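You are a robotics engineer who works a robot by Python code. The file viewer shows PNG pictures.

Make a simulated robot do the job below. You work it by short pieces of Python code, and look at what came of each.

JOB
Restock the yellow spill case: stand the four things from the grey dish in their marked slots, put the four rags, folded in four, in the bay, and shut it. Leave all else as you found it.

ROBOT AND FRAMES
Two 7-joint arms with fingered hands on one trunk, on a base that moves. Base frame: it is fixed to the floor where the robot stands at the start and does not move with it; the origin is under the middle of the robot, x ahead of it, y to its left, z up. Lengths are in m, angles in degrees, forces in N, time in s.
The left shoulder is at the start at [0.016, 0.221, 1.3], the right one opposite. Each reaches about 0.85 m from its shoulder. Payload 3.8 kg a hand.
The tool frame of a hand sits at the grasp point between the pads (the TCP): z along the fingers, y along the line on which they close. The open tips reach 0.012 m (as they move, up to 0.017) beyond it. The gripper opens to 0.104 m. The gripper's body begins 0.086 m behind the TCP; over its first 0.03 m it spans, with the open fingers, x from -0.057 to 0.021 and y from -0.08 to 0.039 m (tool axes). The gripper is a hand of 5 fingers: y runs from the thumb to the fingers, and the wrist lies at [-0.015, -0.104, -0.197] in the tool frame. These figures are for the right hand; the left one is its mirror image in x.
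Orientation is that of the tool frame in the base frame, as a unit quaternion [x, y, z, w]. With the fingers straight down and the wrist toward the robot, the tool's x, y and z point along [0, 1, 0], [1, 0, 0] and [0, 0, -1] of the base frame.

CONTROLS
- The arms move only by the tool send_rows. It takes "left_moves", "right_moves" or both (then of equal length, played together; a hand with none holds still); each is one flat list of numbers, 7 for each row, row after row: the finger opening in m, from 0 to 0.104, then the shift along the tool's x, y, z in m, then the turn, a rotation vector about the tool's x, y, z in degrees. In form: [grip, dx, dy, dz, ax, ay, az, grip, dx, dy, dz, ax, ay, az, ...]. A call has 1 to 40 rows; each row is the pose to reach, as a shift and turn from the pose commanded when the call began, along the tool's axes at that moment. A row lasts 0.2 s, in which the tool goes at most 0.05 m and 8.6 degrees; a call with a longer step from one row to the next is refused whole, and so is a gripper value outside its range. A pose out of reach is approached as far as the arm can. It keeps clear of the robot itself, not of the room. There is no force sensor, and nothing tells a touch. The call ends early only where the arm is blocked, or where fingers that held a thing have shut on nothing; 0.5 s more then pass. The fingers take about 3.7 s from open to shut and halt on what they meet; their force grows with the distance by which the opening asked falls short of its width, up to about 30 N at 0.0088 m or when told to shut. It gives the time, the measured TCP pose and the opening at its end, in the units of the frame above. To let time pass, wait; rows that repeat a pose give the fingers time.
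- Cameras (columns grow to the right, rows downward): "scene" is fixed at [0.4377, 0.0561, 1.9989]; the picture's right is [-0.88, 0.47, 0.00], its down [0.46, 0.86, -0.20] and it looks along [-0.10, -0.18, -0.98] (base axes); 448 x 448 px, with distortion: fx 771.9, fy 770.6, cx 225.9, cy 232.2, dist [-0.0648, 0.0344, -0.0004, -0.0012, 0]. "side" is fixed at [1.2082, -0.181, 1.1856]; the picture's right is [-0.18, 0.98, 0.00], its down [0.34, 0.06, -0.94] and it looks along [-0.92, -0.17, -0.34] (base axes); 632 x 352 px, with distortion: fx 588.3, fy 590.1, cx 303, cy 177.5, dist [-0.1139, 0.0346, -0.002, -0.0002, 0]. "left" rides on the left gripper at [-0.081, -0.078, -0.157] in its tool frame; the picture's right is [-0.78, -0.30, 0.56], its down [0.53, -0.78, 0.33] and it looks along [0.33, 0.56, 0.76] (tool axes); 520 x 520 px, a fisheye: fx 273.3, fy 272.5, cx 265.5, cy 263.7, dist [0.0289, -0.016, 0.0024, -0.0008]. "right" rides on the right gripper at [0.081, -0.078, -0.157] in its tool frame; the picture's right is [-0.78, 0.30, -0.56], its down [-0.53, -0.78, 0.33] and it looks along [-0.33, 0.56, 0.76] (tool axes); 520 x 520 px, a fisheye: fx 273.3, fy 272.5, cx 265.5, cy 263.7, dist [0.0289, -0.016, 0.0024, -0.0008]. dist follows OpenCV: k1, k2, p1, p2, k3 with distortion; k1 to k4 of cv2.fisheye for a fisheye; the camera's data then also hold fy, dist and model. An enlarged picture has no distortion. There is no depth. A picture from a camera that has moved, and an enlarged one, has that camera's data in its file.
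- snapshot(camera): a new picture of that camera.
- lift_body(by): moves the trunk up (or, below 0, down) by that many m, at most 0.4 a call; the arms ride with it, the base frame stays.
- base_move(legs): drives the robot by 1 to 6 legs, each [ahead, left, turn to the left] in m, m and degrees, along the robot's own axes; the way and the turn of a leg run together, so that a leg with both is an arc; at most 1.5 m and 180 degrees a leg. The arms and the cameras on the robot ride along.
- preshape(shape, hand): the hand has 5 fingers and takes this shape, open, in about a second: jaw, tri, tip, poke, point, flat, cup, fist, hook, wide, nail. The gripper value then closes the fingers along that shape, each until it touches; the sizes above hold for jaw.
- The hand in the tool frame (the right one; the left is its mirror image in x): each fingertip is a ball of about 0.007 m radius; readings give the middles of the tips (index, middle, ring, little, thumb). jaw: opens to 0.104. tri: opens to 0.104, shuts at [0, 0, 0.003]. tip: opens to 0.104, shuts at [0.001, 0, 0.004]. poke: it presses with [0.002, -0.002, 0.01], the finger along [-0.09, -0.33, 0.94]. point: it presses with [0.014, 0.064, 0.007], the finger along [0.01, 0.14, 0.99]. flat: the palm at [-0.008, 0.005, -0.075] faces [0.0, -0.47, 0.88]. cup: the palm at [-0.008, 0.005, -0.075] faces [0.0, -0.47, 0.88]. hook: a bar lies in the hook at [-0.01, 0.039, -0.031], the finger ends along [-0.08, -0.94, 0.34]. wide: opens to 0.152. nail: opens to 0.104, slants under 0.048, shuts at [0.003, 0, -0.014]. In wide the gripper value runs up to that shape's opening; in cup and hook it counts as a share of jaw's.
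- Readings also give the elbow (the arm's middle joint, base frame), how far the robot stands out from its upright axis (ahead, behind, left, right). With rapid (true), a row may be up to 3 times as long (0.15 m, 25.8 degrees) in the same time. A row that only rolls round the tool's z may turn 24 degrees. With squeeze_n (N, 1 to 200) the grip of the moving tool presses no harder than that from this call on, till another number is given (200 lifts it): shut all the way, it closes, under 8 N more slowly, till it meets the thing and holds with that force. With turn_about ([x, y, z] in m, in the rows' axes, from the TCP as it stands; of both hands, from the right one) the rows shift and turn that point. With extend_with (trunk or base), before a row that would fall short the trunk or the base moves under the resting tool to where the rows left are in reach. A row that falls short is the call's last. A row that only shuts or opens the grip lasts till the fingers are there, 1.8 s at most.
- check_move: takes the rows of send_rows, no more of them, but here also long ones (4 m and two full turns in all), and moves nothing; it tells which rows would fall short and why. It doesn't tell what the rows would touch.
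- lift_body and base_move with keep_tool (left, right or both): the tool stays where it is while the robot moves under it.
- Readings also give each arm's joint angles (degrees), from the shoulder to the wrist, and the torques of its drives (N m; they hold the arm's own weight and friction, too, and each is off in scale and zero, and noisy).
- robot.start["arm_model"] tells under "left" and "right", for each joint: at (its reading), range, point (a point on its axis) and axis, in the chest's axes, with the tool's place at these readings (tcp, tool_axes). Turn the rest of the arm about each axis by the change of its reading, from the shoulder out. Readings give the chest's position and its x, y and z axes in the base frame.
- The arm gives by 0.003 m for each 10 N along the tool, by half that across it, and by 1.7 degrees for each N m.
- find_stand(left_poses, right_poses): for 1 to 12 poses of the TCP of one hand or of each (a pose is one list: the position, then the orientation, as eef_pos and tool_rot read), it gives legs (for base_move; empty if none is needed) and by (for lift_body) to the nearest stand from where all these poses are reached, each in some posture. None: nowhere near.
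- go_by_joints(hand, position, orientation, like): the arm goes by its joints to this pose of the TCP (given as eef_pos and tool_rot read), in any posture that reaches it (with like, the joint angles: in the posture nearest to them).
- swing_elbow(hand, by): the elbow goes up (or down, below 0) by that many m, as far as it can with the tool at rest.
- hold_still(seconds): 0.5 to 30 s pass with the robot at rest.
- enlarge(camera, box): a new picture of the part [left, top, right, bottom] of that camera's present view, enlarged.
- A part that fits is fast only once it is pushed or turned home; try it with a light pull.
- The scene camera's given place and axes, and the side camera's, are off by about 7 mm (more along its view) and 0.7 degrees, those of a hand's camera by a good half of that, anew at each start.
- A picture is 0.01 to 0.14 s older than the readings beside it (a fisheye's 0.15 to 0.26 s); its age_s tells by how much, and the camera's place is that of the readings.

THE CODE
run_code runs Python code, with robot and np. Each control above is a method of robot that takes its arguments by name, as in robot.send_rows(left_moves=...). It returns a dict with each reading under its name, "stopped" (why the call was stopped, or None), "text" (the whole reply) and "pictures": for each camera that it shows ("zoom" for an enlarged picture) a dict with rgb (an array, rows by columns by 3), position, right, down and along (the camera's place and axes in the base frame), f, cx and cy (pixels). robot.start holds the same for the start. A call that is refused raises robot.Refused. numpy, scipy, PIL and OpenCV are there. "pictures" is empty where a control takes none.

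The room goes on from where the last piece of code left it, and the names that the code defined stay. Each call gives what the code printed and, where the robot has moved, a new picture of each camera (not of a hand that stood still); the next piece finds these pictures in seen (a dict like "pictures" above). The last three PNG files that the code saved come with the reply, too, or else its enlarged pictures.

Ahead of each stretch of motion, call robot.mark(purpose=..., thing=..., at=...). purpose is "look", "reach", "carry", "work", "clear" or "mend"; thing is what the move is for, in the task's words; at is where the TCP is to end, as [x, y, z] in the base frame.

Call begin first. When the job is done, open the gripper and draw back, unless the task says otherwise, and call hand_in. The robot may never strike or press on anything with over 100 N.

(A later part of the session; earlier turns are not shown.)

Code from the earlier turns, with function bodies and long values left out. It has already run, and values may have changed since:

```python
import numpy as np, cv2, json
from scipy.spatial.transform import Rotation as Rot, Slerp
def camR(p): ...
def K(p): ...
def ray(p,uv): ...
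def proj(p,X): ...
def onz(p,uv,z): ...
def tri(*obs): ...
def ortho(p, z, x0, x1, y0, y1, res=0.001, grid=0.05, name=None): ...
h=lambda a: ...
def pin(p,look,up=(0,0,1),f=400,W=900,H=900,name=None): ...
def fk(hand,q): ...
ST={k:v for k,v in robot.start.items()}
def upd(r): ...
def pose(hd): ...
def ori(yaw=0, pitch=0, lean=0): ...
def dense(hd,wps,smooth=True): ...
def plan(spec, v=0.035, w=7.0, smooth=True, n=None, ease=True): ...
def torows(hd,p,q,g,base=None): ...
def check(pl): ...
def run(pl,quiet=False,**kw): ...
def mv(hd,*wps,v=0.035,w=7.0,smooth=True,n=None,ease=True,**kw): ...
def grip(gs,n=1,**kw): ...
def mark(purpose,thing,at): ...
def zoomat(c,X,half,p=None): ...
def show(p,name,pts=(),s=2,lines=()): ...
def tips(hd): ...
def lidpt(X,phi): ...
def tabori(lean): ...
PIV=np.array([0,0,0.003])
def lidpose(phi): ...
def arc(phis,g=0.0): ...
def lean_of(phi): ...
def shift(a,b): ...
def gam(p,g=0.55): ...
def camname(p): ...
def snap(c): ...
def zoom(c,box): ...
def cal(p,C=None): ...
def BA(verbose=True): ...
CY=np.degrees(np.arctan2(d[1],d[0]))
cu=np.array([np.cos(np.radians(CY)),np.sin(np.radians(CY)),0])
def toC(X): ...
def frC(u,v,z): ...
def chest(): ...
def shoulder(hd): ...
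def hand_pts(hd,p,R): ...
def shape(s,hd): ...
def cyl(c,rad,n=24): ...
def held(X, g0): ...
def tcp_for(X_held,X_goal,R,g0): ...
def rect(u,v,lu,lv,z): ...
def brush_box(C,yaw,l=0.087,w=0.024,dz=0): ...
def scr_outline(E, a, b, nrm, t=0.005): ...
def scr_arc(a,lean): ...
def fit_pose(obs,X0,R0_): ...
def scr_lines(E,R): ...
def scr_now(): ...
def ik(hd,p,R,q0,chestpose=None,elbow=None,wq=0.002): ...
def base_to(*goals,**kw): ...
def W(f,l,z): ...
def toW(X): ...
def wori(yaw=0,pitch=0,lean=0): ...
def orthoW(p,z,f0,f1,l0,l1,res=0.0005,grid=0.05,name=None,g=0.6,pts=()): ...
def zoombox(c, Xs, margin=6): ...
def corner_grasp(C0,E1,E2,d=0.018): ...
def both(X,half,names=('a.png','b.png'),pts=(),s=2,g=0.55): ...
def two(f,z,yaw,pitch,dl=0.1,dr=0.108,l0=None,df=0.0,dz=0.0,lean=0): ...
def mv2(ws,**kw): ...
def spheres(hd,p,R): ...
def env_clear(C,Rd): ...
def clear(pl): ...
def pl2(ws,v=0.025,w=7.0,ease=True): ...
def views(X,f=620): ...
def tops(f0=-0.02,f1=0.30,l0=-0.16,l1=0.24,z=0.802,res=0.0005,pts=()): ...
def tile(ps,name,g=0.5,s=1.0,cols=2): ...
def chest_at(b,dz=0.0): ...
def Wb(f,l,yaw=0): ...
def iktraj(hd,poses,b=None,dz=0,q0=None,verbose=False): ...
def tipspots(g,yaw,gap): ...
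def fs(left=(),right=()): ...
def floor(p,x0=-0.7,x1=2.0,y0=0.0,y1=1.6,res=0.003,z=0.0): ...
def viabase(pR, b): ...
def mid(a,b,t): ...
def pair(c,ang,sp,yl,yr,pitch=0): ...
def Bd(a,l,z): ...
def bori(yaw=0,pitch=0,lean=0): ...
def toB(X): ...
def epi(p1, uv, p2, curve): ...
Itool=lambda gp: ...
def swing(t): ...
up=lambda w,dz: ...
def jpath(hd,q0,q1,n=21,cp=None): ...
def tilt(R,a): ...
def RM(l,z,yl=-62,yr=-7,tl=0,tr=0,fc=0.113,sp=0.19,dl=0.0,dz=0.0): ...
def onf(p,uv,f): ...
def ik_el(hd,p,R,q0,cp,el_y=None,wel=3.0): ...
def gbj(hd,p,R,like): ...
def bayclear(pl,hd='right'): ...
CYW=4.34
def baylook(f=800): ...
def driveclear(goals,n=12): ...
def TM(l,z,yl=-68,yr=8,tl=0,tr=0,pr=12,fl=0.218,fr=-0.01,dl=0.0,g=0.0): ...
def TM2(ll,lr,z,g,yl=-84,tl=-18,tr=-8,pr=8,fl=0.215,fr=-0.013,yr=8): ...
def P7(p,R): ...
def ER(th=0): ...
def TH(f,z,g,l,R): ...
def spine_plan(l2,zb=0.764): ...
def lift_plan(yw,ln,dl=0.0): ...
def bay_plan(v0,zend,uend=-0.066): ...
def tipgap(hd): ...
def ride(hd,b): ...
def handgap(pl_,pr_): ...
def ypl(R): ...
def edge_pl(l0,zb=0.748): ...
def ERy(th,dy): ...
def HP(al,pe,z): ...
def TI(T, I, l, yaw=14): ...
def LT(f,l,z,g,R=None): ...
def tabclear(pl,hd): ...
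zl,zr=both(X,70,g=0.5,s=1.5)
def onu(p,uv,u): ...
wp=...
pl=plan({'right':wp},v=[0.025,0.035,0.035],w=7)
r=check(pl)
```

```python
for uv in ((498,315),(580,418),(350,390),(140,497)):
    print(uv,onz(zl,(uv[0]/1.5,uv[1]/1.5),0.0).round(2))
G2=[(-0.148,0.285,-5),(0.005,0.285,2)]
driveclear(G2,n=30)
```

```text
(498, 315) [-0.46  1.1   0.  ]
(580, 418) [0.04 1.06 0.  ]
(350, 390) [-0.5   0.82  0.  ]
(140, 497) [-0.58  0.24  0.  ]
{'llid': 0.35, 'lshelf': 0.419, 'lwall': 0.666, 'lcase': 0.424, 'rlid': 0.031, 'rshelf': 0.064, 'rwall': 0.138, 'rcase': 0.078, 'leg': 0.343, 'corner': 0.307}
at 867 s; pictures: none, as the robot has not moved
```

```python
r=base_to(*G2); print(r.get('stopped'))
pg,Rg=lidpose(105.8)
pre=pg+Rg.apply([0,0,-0.045])+[0,0,0.002]
wp=[(np.array([0.455,0.005,1.04]),Rot.from_rotvec(-cu*np.radians(48))*ori(CY,4),0.075),(pre,Rg,0.104)]
pl=plan({'right':wp},v=[0.035,0.03],w=7.5)
clear(pl); r=check(pl)
out,e,m=iktraj('right',list(zip(pl['right'][0],pl['right'][1]))+[lidpose(p) for p in (105.8,95,85,75,65,50,35,20,10,0)]); print(e,m)
for o in out[::2]: print(o[0].round(0),o[1][3].round(2))
```

```text
base [0.0009, 0.2906, 1.9] R [0.4004, 0.002, 0.9549] L [0.5103, 0.5124, 0.9589]
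None
clear {'lid': 0.038, 'shelf': 0.111, 'wall': 0.364, 'case': 0.162, 'hands': 0.294}
every row is in reach
right fingertips at the last pose, as now bent (base frame): [[0.528, -0.04, 1.121], [0.498, 0.008, 1.134], [0.494, 0.015, 1.15], [0.493, 0.02, 1.163], [0.483, -0.043, 1.121]]
0.0 [ 45.  54. 107.   6. 121.  13. 157.]
[-21.  31.   6. 138.  10. -69.  10.] [-0.03 -0.09  1.04]
[-10.  32.  -4. 137.  -2. -80.  10.] [ 0.01 -0.09  1.03]
[  1.  32. -14. 134. -12. -91.   6.] [ 0.06 -0.08  1.03]
[ 12.  31. -24. 130. -22. -98.   0.] [ 0.11 -0.07  1.03]
[  20.   31.  -32.  124.  -32. -102.   -6.] [ 0.14 -0.07  1.04]
[  25.   34.  -37.  118.  -39. -101.  -12.] [ 0.16 -0.08  1.06]
[  28.   36.  -40.  114.  -43. -100.  -15.] [ 0.17 -0.08  1.07]
[ 22.  47. -29. 115. -33. -91. -11.] [ 0.14 -0.13  1.09]
[ 16.  56. -20. 112. -24. -81.  -6.] [ 0.11 -0.17  1.12]
[  8.  62. -10. 101. -12. -66.   1.] [ 0.08 -0.19  1.14]
[ 10.  60.  -7.  80.  11. -46.  -4.] [ 0.09 -0.18  1.14]
[ 18.  56. -11.  63.  27. -35. -15.] [ 0.11 -0.17  1.12]
at 871 s; pictures: scene, right, left, side
```

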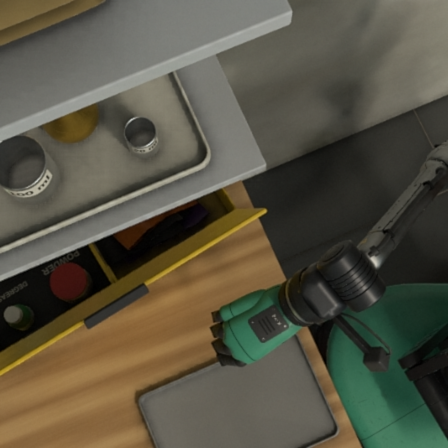

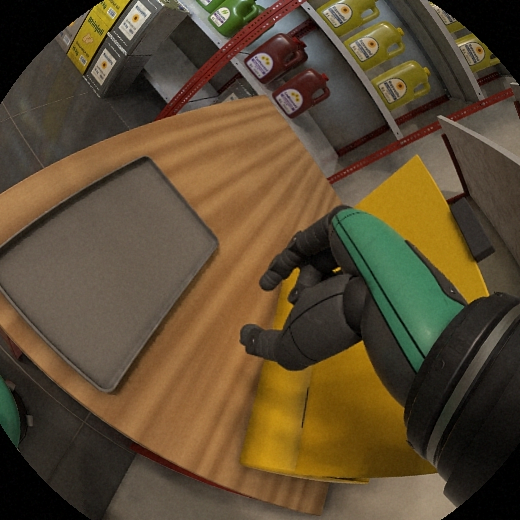

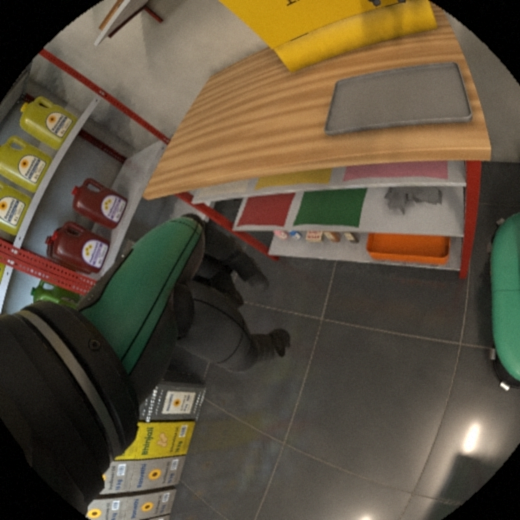

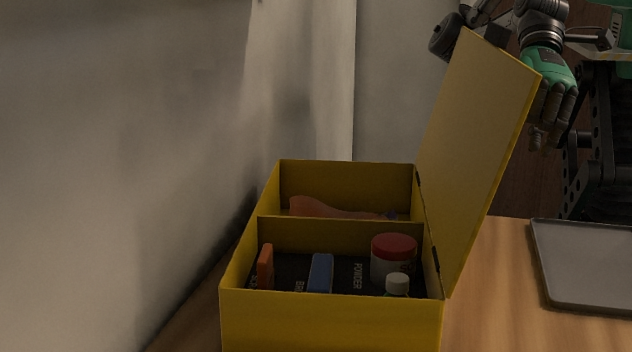

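```python
def lidpts(phi):
    a=np.radians(phi); return np.array([frC(u,0.1094-r_*np.cos(a),0.894+r_*np.sin(a)) for u in np.linspace(-0.203,0.203,15) for r_ in np.linspace(0,0.222,8)])
def segd(A,B,P):
    t=np.clip((P-A)@(B-A)/((B-A)@(B-A)),0,1); return np.linalg.norm(P-(A+t[:,None]*(B-A)),axis=1).min()
phs=(105.8,95,85,75,65,50,35,20,10,0)
for ph,o in zip(phs,out[-10:]):
    p,R=lidpose(ph); e_=env_clear(*spheres('right',p,R))
    print(ph,'forearm-lid',round(segd(o[1][3],o[1][5],lidpts(ph)),3),'shelf',round(e_['shelf'],3),'wall',round(e_['wall'],3))
mark('reach','lid of the spill case',pg)
run(pl)
Xt=pg+Rg.apply(PIV)
T=np.array(tips('right')); print(toC(T[[0,4]]))
zr=cal(zoomat('right',Xt,90)); show(gam(zr,0.6),'a.png',s=2,pts=[Xt+cu*0.04,Xt-cu*0.04,T[0],T[4]])
zc=cal(zoomat('scene',Xt+[0,0.02,0],75)); show(gam(zc,0.7),'b.png',s=2,pts=[Xt+cu*0.04,Xt-cu*0.04,T[0],T[4]])
zs=cal(zoomat('side',Xt+[0,0.02,0],55)); show(gam(zs,0.5),'c.png',s=2,pts=[Xt+cu*0.04,Xt-cu*0.04,T[0],T[4]])
```

```text
105.8 forearm-lid 0.105 shelf 0.11 wall 0.331
95 forearm-lid 0.12 shelf 0.078 wall 0.289
85 forearm-lid 0.134 shelf 0.067 wall 0.249
75 forearm-lid 0.15 shelf 0.067 wall 0.21
65 forearm-lid 0.164 shelf 0.059 wall 0.173
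50 forearm-lid 0.183 shelf 0.05 wall 0.122
35 forearm-lid 0.19 shelf 0.054 wall 0.081
20 forearm-lid 0.18 shelf 0.085 wall 0.053
10 forearm-lid 0.173 shelf 0.109 wall 0.042
0 forearm-lid 0.167 shelf 0.135 wall 0.033
right rows 13 at [ 0.5052 -0.0375  1.1213] err mm [-1.1  0.1  0.6] deg 0.2 grip 0.1037 elbow [0.1689, -0.085, 1.0729] q [29.3, 36.3, -40.7, 114.1, -42.5, -100.4, -14.4]
[[ 0.0502  0.2207  1.1213]
 [-0.0671  0.22    1.1218]]
at 874 s; pictures: scene, right, side, a.png, b.png, c.png
```

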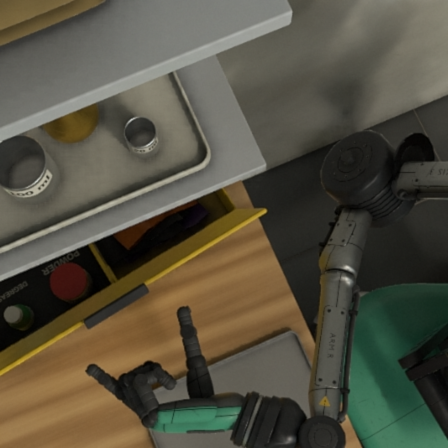

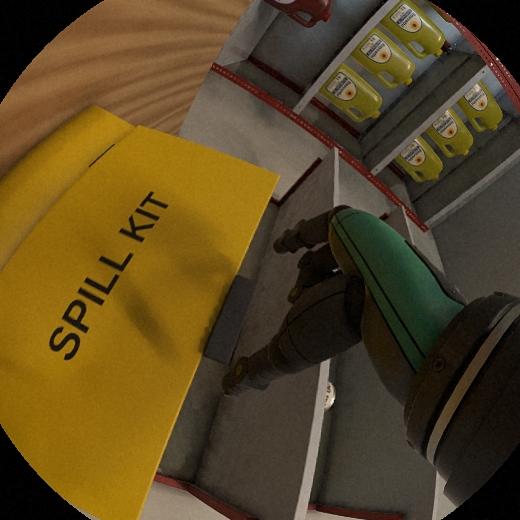

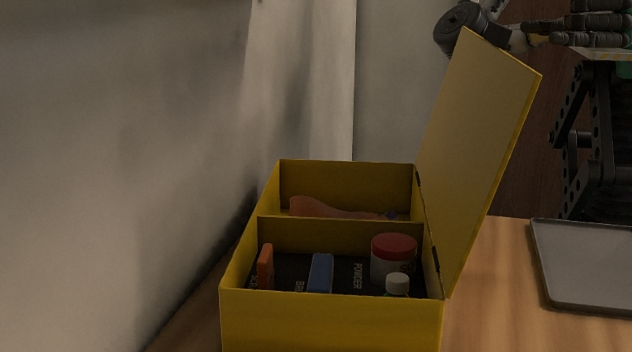

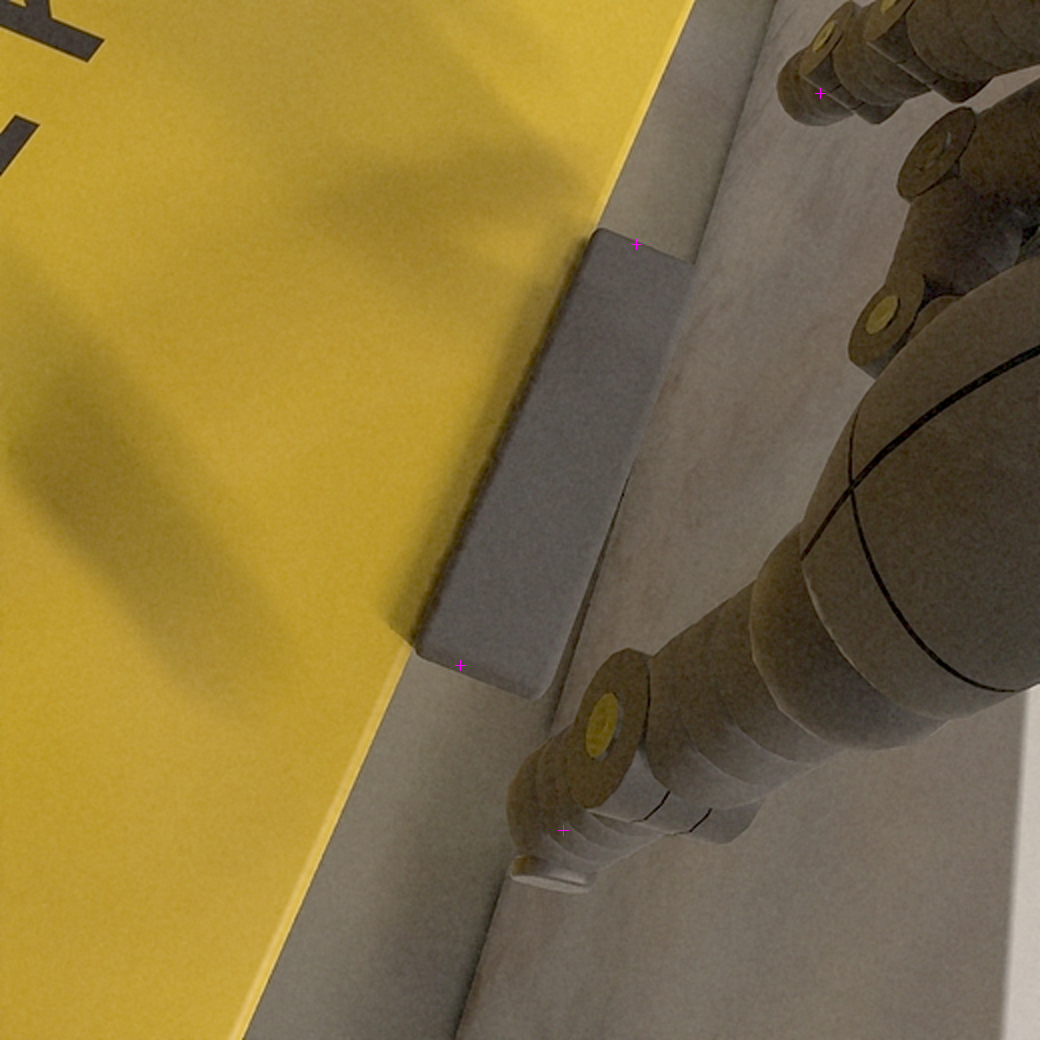

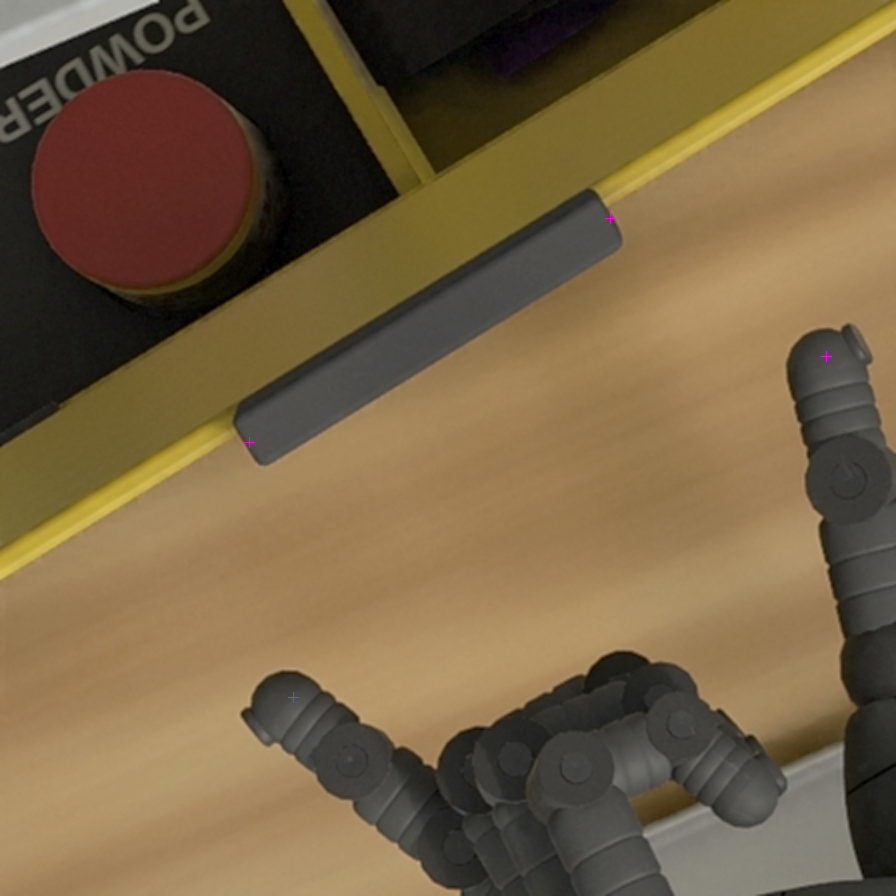

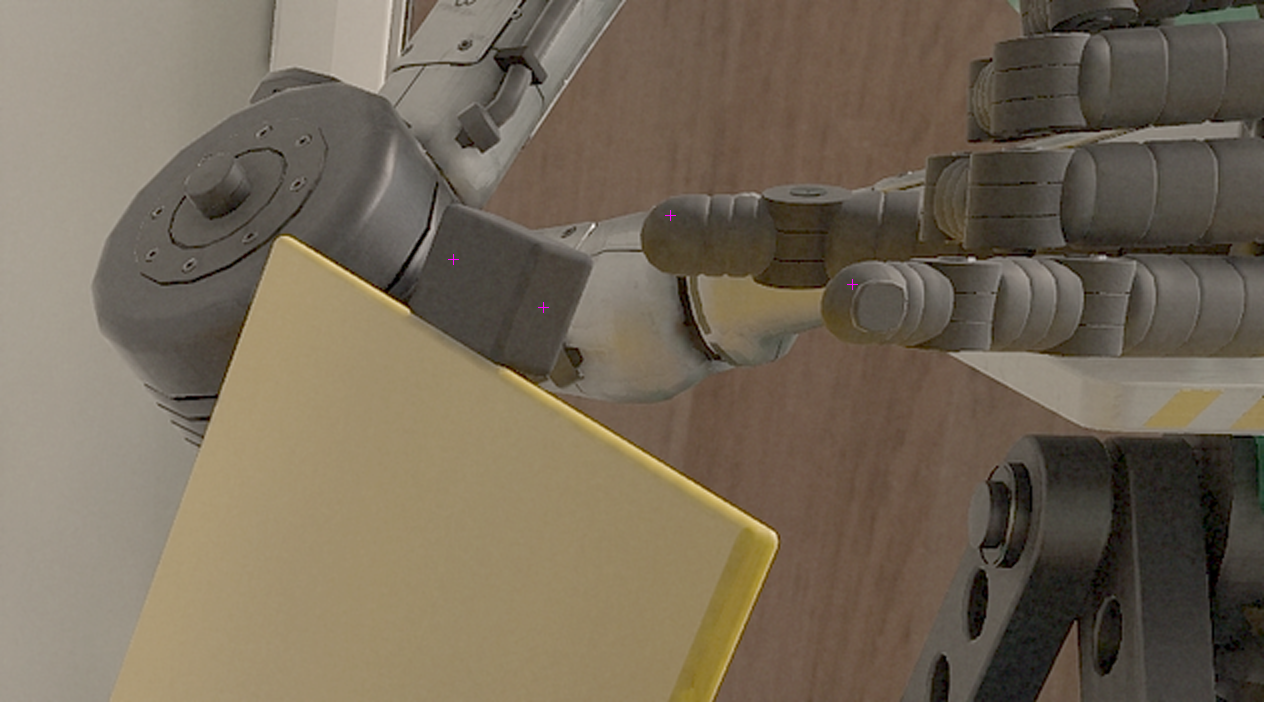

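```python
HGt=frC(-0.005,0.1085,0.895); PT=frC(-0.005,0.1085-0.2328,0.895+0.002)
pg,Rg=lidpose(105.3); print(toC(pg+Rg.apply(PIV)))
pl=plan({'right':[(pg,Rg,0.104)]},v=0.014)
r=check(pl)
if 'every row' in r['text']:
    run(pl)
    Xt=frC(-0.006,0.175,1.1145)
    zc=cal(zoomat('scene',Xt+[0,0.01,0],70)); show(gam(zc,0.7),'b.png',s=2)
    zs=cal(zoomat('side',Xt+[0,0.01,0],40)); show(gam(zs,0.5),'c.png',s=2)
```

```text
[-0.005   0.1719  1.119 ]
every row is in reach
right fingertips at the last pose, as now bent (base frame): [[0.569, -0.083, 1.119], [0.504, -0.04, 1.132], [0.5, -0.032, 1.148], [0.499, -0.027, 1.161], [0.452, -0.092, 1.119]]
right rows 5 at [ 0.5107 -0.085   1.1192] err mm [-0.2 -0.1 -0. ] deg 0.2 grip 0.1034 elbow [0.153, -0.115, 1.0869] q [26.6, 43.2, -36.5, 114.5, -37.2, -95.7, -11.3]
at 875 s; pictures: scene, right, side, b.png, c.png
```

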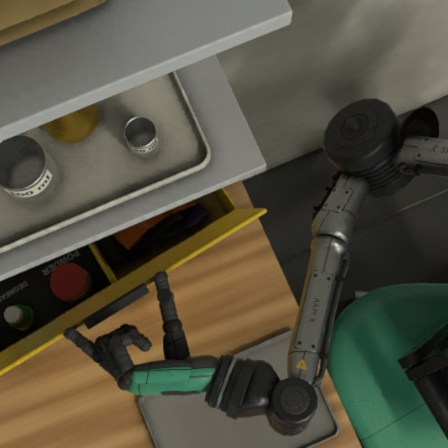

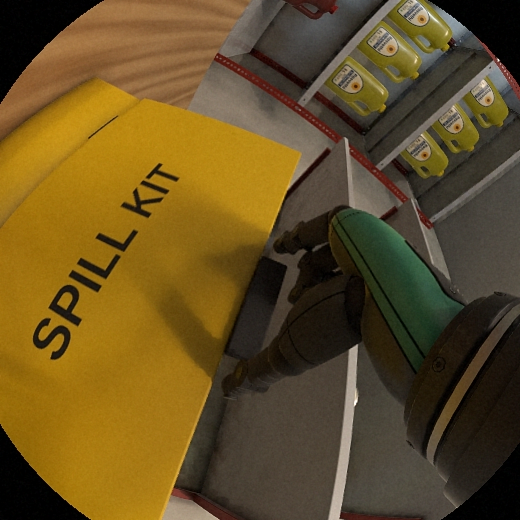

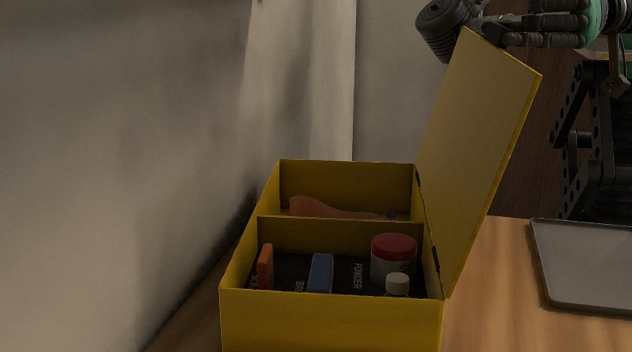

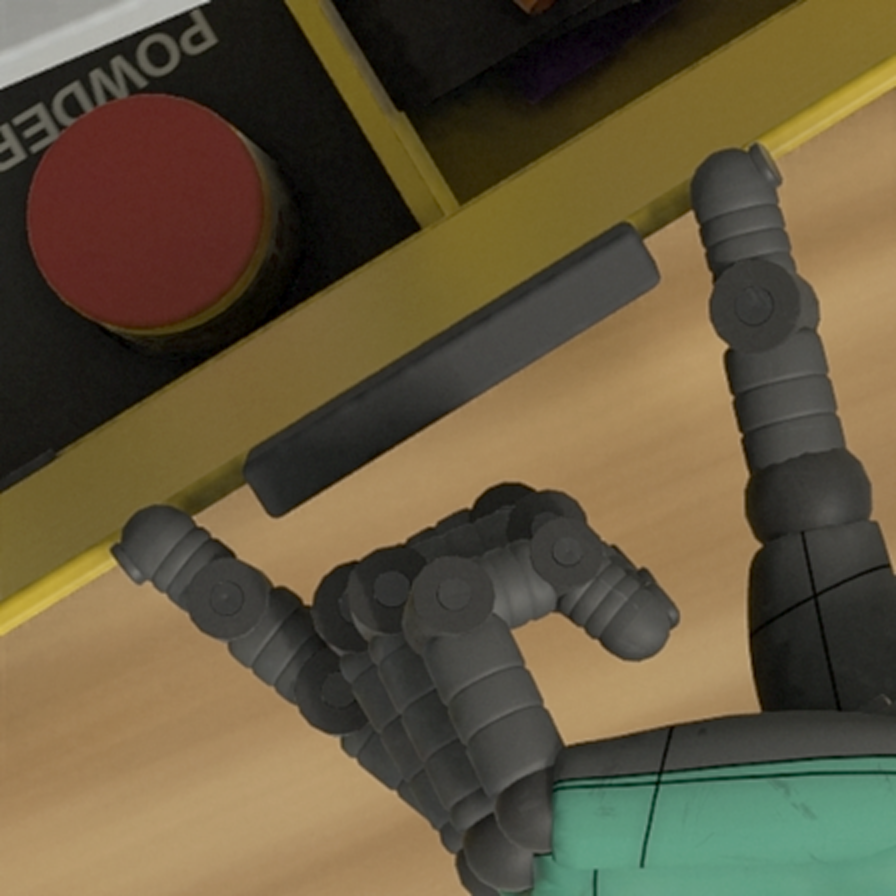

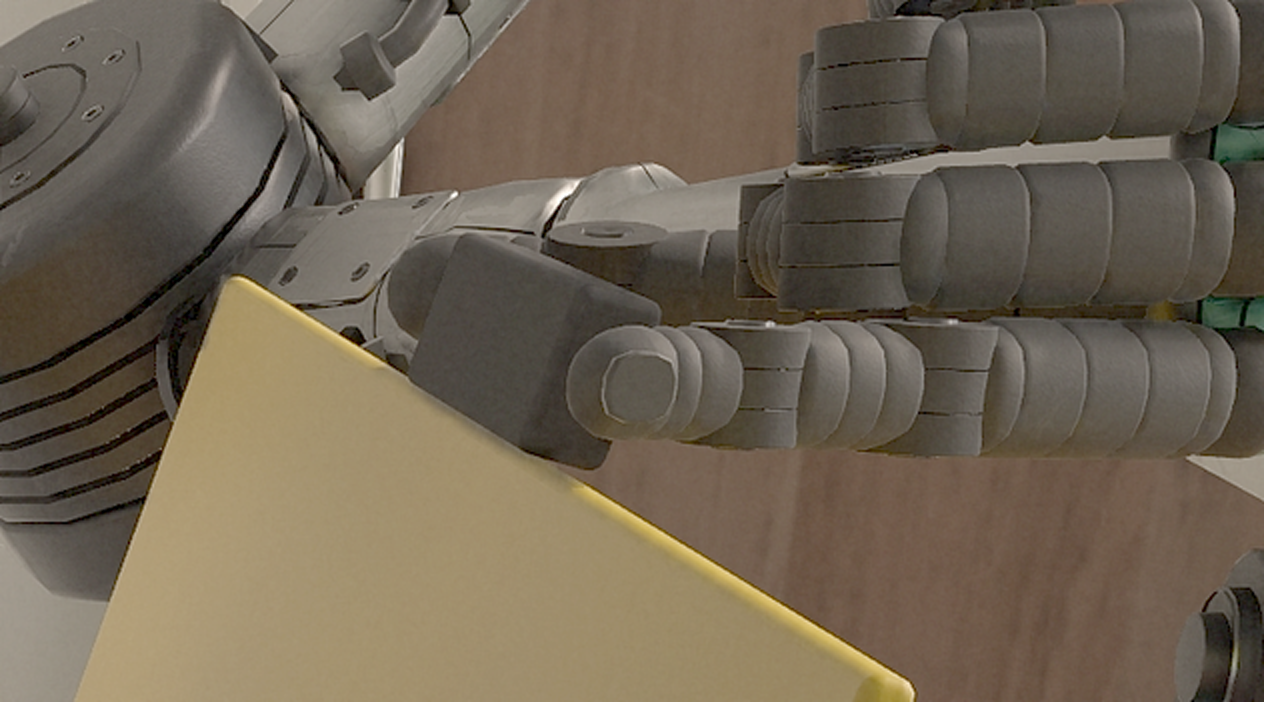

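```python
mark('work','lid of the spill case',lidpose(0)[0])
grip({'right':0.07},squeeze_n=22)
print(ST['right_grip_width'],tipgap('right'),toC(np.array(tips('right'))[[0,4]]))
zc=cal(zoomat('scene',Xt+[0,0.01,0],70)); show(gam(zc,0.7),'b.png',s=1.5)
zs=cal(zoomat('side',Xt+[0,0.01,0],40)); show(gam(zs,0.5),'c.png',s=1.5)
ph1=[104.3,102,98.5,94,89,84,79,74,69,64,59,54,49,44,39,34,29,24,20,16.5,13.5,11.5,10.5]
pl=arc(ph1,0.07); r=check(pl)
```

```text
{'right': 0.0829}
0.0829 0.0882 [[ 0.0371  0.1699  1.1182]
 [-0.0511  0.1702  1.1184]]
every row is in reach
right fingertips at the last pose, as now bent (base frame): [[0.579, -0.377, 0.938], [0.53, -0.346, 0.984], [0.527, -0.351, 1.002], [0.526, -0.355, 1.014], [0.49, -0.384, 0.939]]
at 876 s; pictures: scene, right, side, b.png, c.png
```

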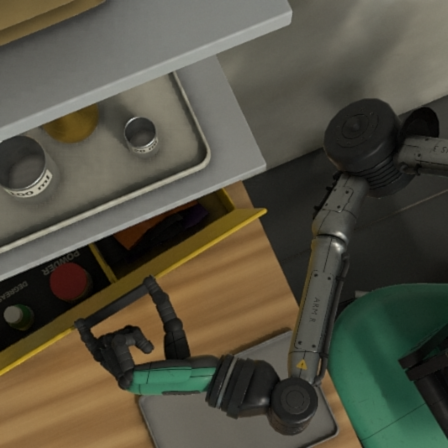

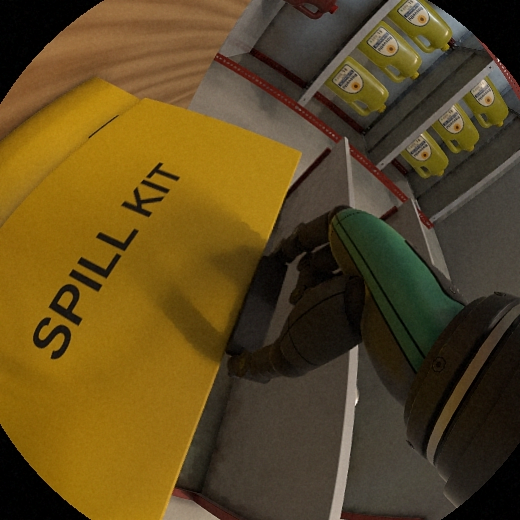

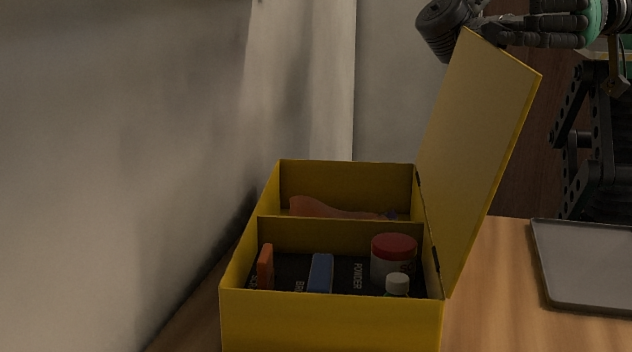

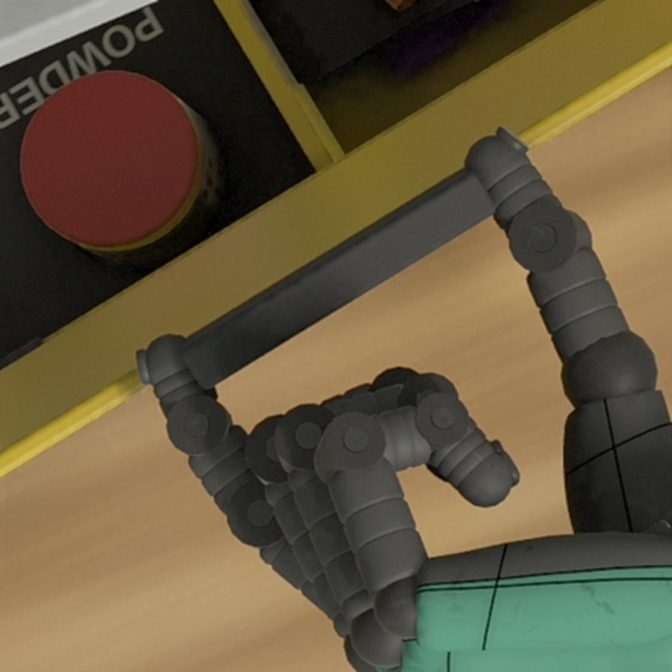

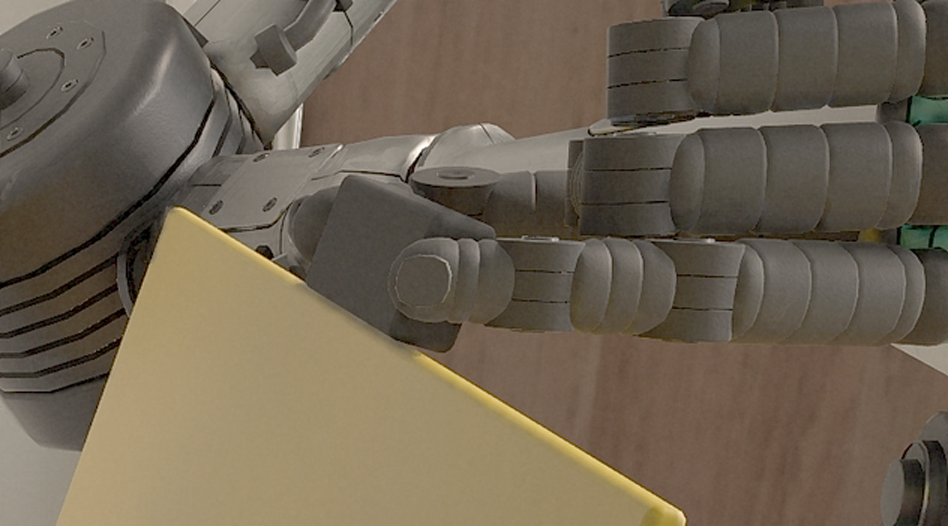

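```python
pl=arc([104.3,102,98.5,94.5,90,85.5,81,76.5,72,68,65,63.5],0.07)
r=run(pl); print(r.get('stopped'),tipgap('right'))
Xn=lidpose(63.5)[0]
zs=cal(zoomat('side',Xn,45)); show(gam(zs,0.5),'c.png',s=1.5)
z2=cal(zoomat('side',frC(0.1,0.0,0.86),120)); show(gam(z2,0.5),'b.png',s=1.5,pts=[frC(0.1995,0.109,0.892),frC(0.1995,-0.109,0.892),frC(0.1995,0.109,0.80),frC(0.1995,-0.109,0.80)])
```

```text
right rows 12 at [ 0.5229 -0.2506  1.1045] err mm [-0.6 -0.7 -0.2] deg 0.1 grip 0.0826 elbow [0.0972, -0.1841, 1.1451] q [14.1, 62.2, -18.4, 106.8, -18.0, -74.3, 0.0]
None 0.0881
at 879 s; pictures: scene, right, side, c.png, b.png
```

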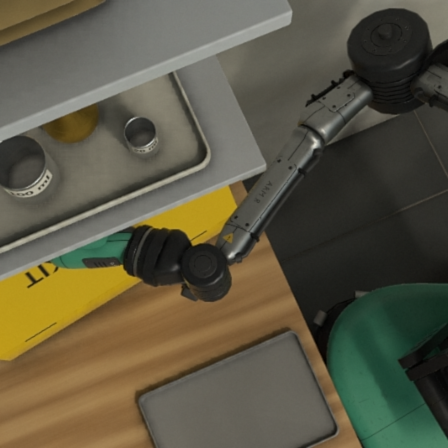

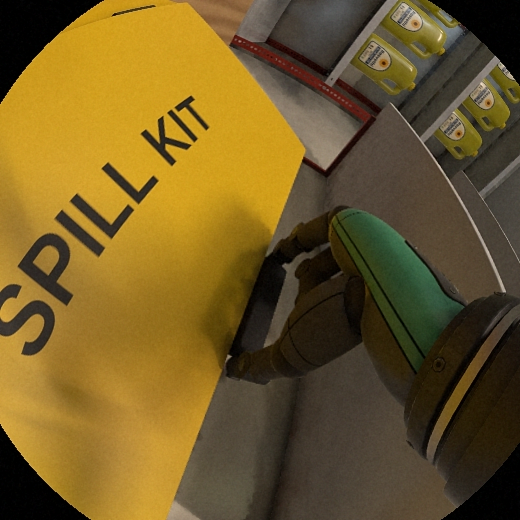

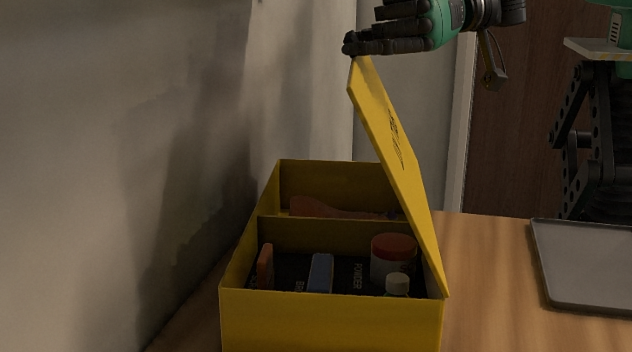

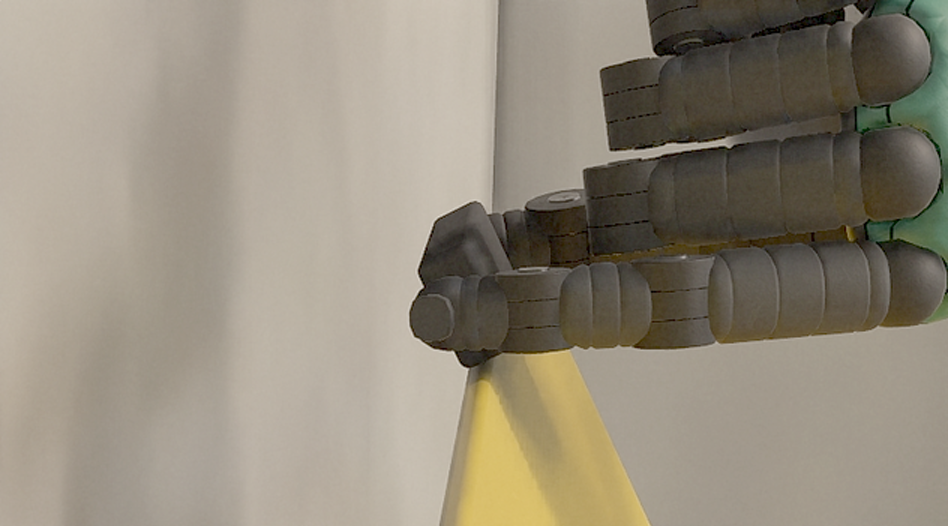

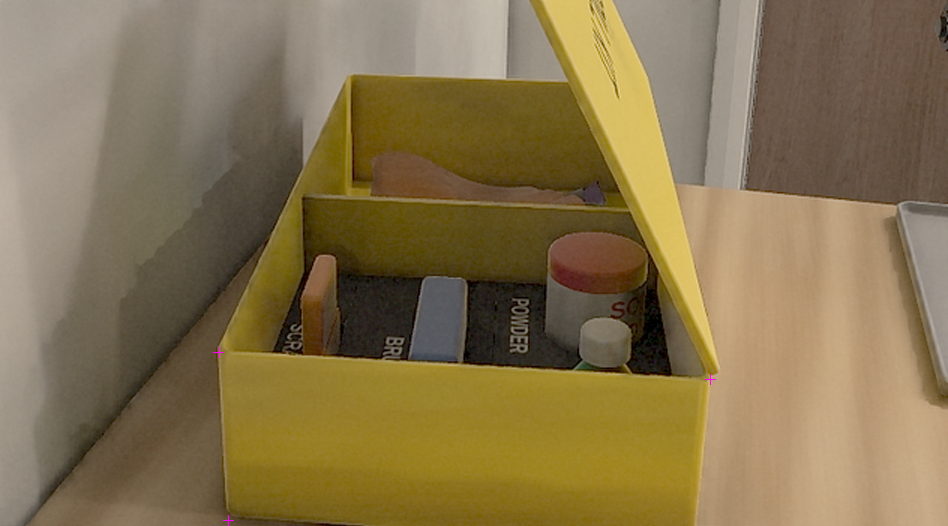

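```python
pl=arc([62,59,55,50.5,46,41.5,37,32.5,28,23.5,19,15,11.5,8.5,6.2,4.8,4.0],0.07)
r=check(pl)
if 'every row' in r['text']:
    r=run(pl); print(r.get('stopped'),tipgap('right'))
    Xn=lidpose(4)[0]
    T=np.array(tips('right'))
    zs=cal(zoomat('side',Xn,45)); show(gam(zs,0.5),'c.png',s=2,pts=[T[0]])
    z2=cal(zoomat('side',frC(0.1,0.0,0.87),120)); show(gam(z2,0.5),'b.png',s=2,pts=[frC(0.1995,0.109,0.892),frC(0.1995,-0.109,0.892),frC(0.1995,0.109,0.80),frC(0.1995,-0.109,0.80)])
```

```text
every row is in reach
right fingertips at the last pose, as now bent (base frame): [[0.578, -0.379, 0.912], [0.532, -0.347, 0.966], [0.529, -0.354, 0.982], [0.53, -0.36, 0.994], [0.489, -0.386, 0.913]]
right rows 17 at [ 0.5333 -0.3808  0.9151] err mm [-0.1 -0.3 -0.3] deg 0.4 grip 0.0824 elbow [0.112, -0.1739, 1.135] q [18.3, 58.3, -14.7, 64.8, 24.7, -35.9, -11.0]
None 0.0894
at 883 s; pictures: scene, right, side, c.png, b.png
```

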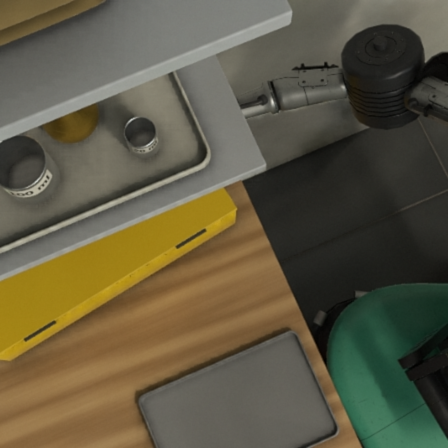

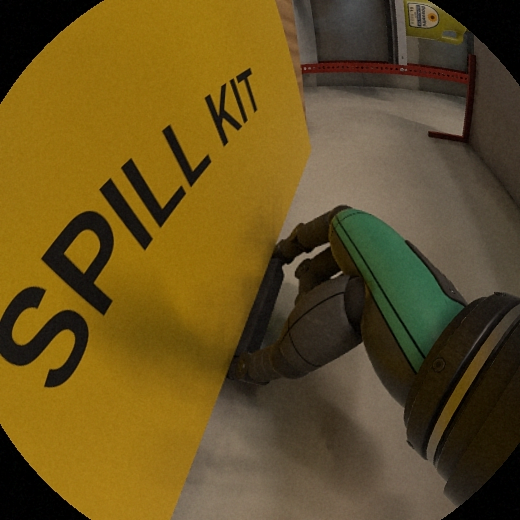

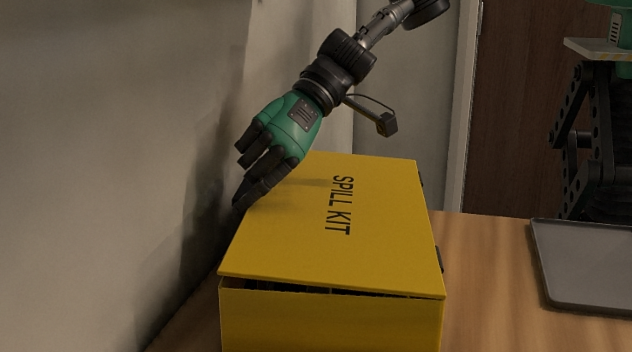

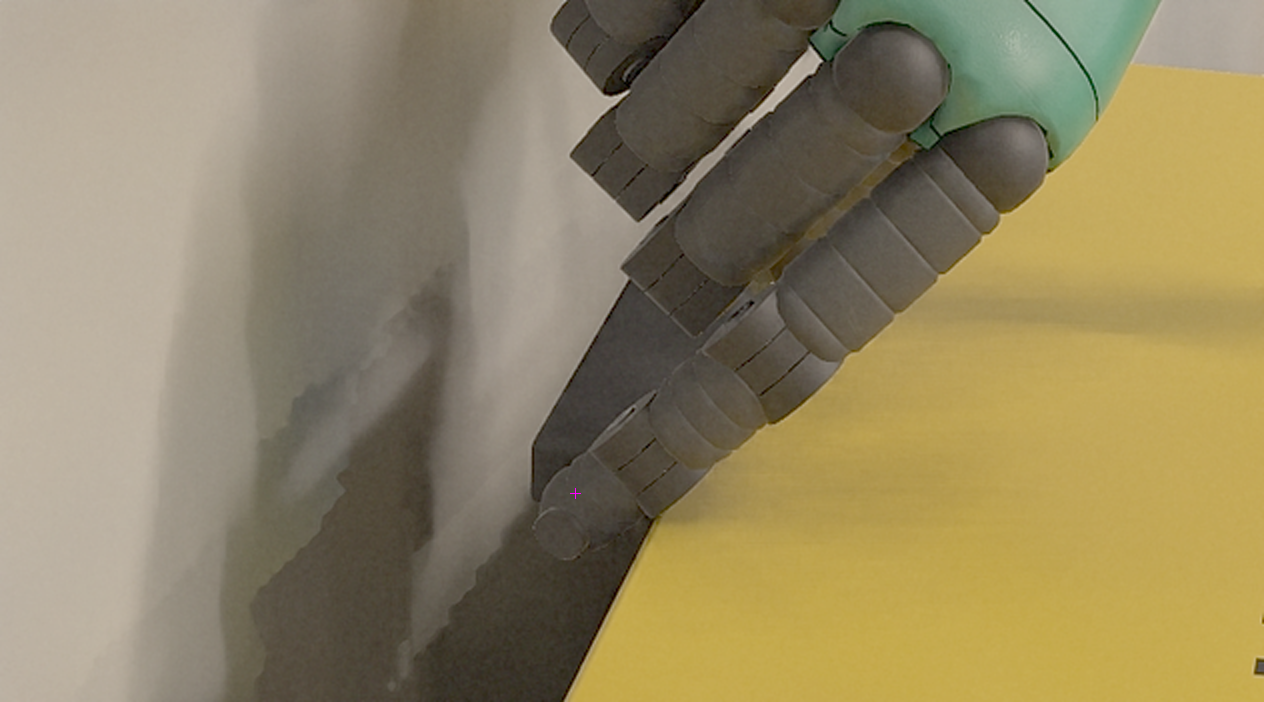

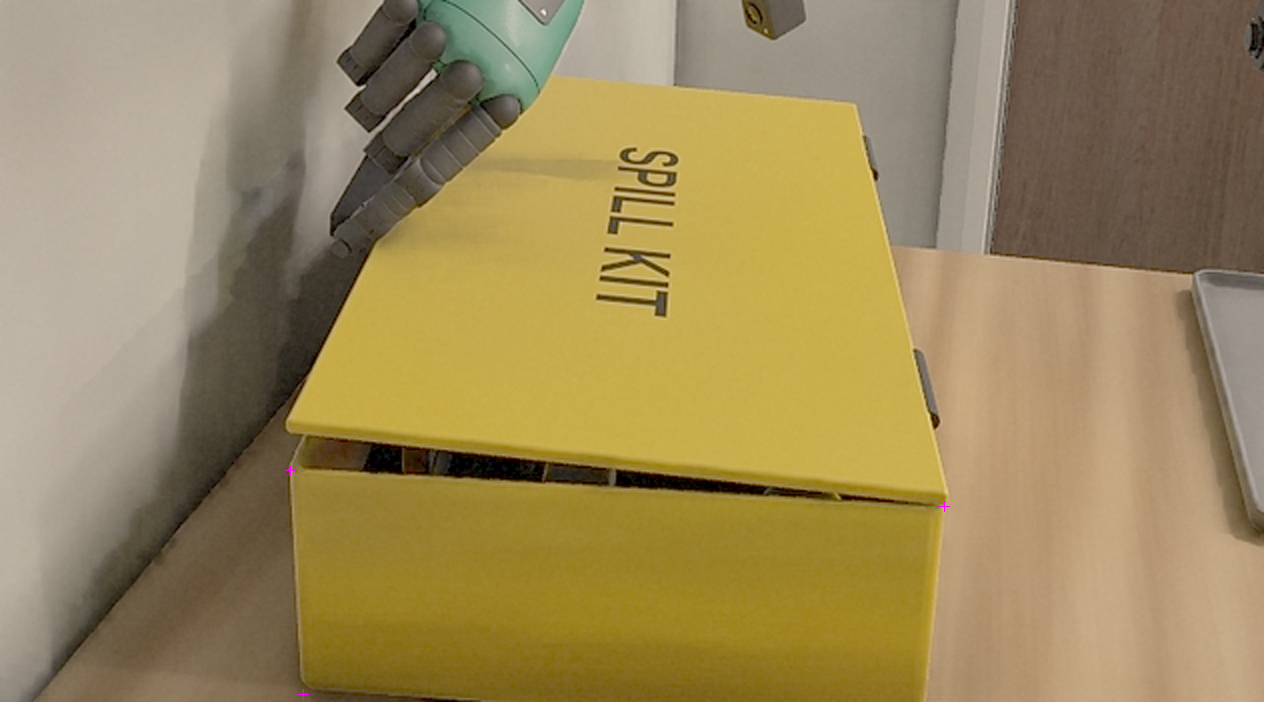

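```python
pl=arc([3.0,1.9,1.0,0.4,0.1],0.07)
r=run(pl); print(r.get('stopped'),tipgap('right'))
z2=cal(zoomat('side',frC(0.1,0.0,0.87),120)); show(gam(z2,0.5),'b.png',s=2,pts=[frC(0.1995,0.109,0.892),frC(0.1995,-0.109,0.892),frC(0.1995,0.109,0.80),frC(0.1995,-0.109,0.80)])
p0,R0_=lidpose(0.1)
wp=[(p0,R0_,0.104),(p0+R0_.apply([0,0,-0.03])+[0,0,0.006],R0_,0.104),(np.array([0.47,-0.27,0.995]),tabori(34),0.104),(np.array([0.40,-0.12,1.0]),ori(CY,12,15),0.104)]
plx=plan({'right':wp},v=[0.01,0.014,0.03,0.035],w=7)
o={}
for p,R in zip(plx['right'][0],plx['right'][1]):
    for k,v in env_clear(*spheres('right',p,R)).items(): o[k]=round(min(o.get(k,9),float(v)),3)
print(o); r=check(plx)
```

```text
right rows 5 at [ 0.5333 -0.3814  0.9007] err mm [-0.1 -0.1  1. ] deg 0.2 grip 0.0824 elbow [0.1171, -0.1711, 1.1329] q [19.8, 57.2, -15.5, 61.3, 28.4, -34.0, -13.6]
None 0.089
{'lid': -0.032, 'shelf': 0.022, 'wall': 0.03, 'case': 0.003}
every row is in reach
right fingertips at the last pose, as now bent (base frame): [[0.444, -0.114, 1.002], [0.388, -0.113, 1.056], [0.385, -0.127, 1.067], [0.385, -0.138, 1.075], [0.357, -0.124, 0.986]]
at 884 s; pictures: scene, right, side, b.png
```

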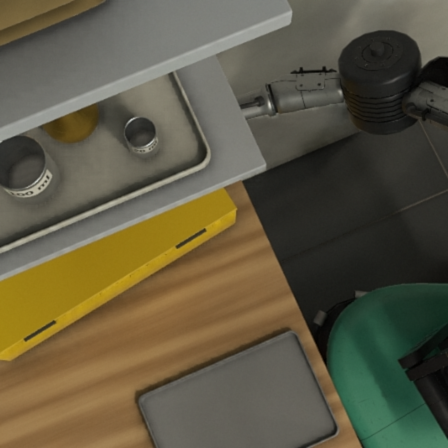

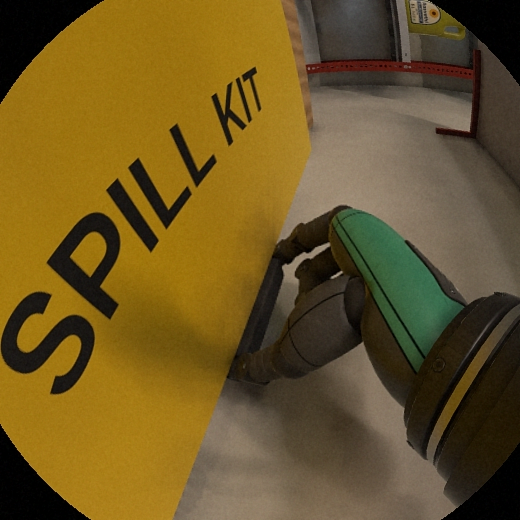

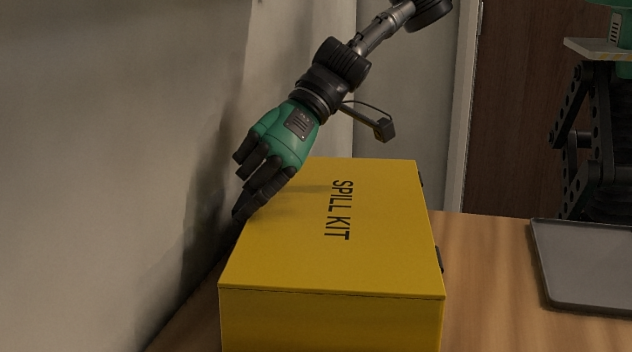

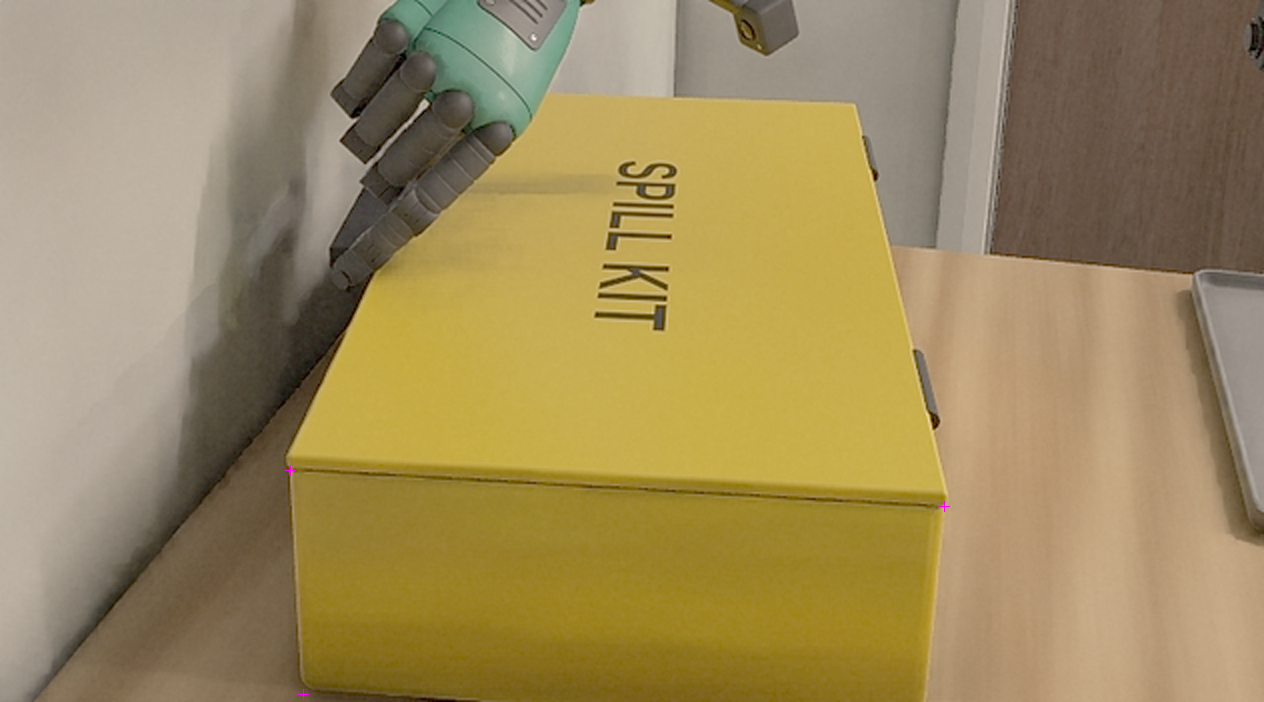

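```python
wp=[(p0,R0_,0.104),(p0+R0_.apply([0,0,-0.03])+[0,0,0.008],R0_,0.104),(np.array([0.48,-0.26,0.968]),tabori(38),0.104),(np.array([0.40,-0.06,0.99]),ori(CY,14,18),0.104)]
plx=plan({'right':wp},v=[0.01,0.014,0.03,0.035],w=7)
o={}
for p,R in zip(plx['right'][0],plx['right'][1]):
    for k,v in env_clear(*spheres('right',p,R)).items(): o[k]=round(min(o.get(k,9),float(v)),3)
print(o); r=check(plx)
if 'every row' in r['text'] and o['shelf']>0.035:
    mark('clear','lid of the spill case',wp[-1][0])
    run(plx)
    z2=cal(zoomat('side',frC(0.05,0.0,0.87),140)); show(gam(z2,0.5),'b.png',s=2,pts=[frC(0.1995,0.109,0.892),frC(0.1995,-0.109,0.892),frC(0.1995,0.109,0.80),frC(0.1995,-0.109,0.80)])
    print(ST['left_grip_width'],ST['right_grip_width'])
```

```text
{'lid': -0.039, 'shelf': 0.044, 'wall': 0.03, 'case': 0.003}
every row is in reach
right fingertips at the last pose, as now bent (base frame): [[0.444, -0.053, 0.993], [0.386, -0.051, 1.045], [0.383, -0.064, 1.056], [0.382, -0.074, 1.064], [0.358, -0.066, 0.974]]
right rows 19 at [ 0.4033 -0.0585  0.9888] err mm [ 3.3  1.5 -1.2] deg 0.6 grip 0.1036 elbow [-0.0468, -0.1681, 1.1242] q [-35.8, 51.0, 19.8, 139.0, 15.6, -57.5, 24.5]
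0.0341 0.1036
at 894 s; pictures: scene, right, side, b.png
```

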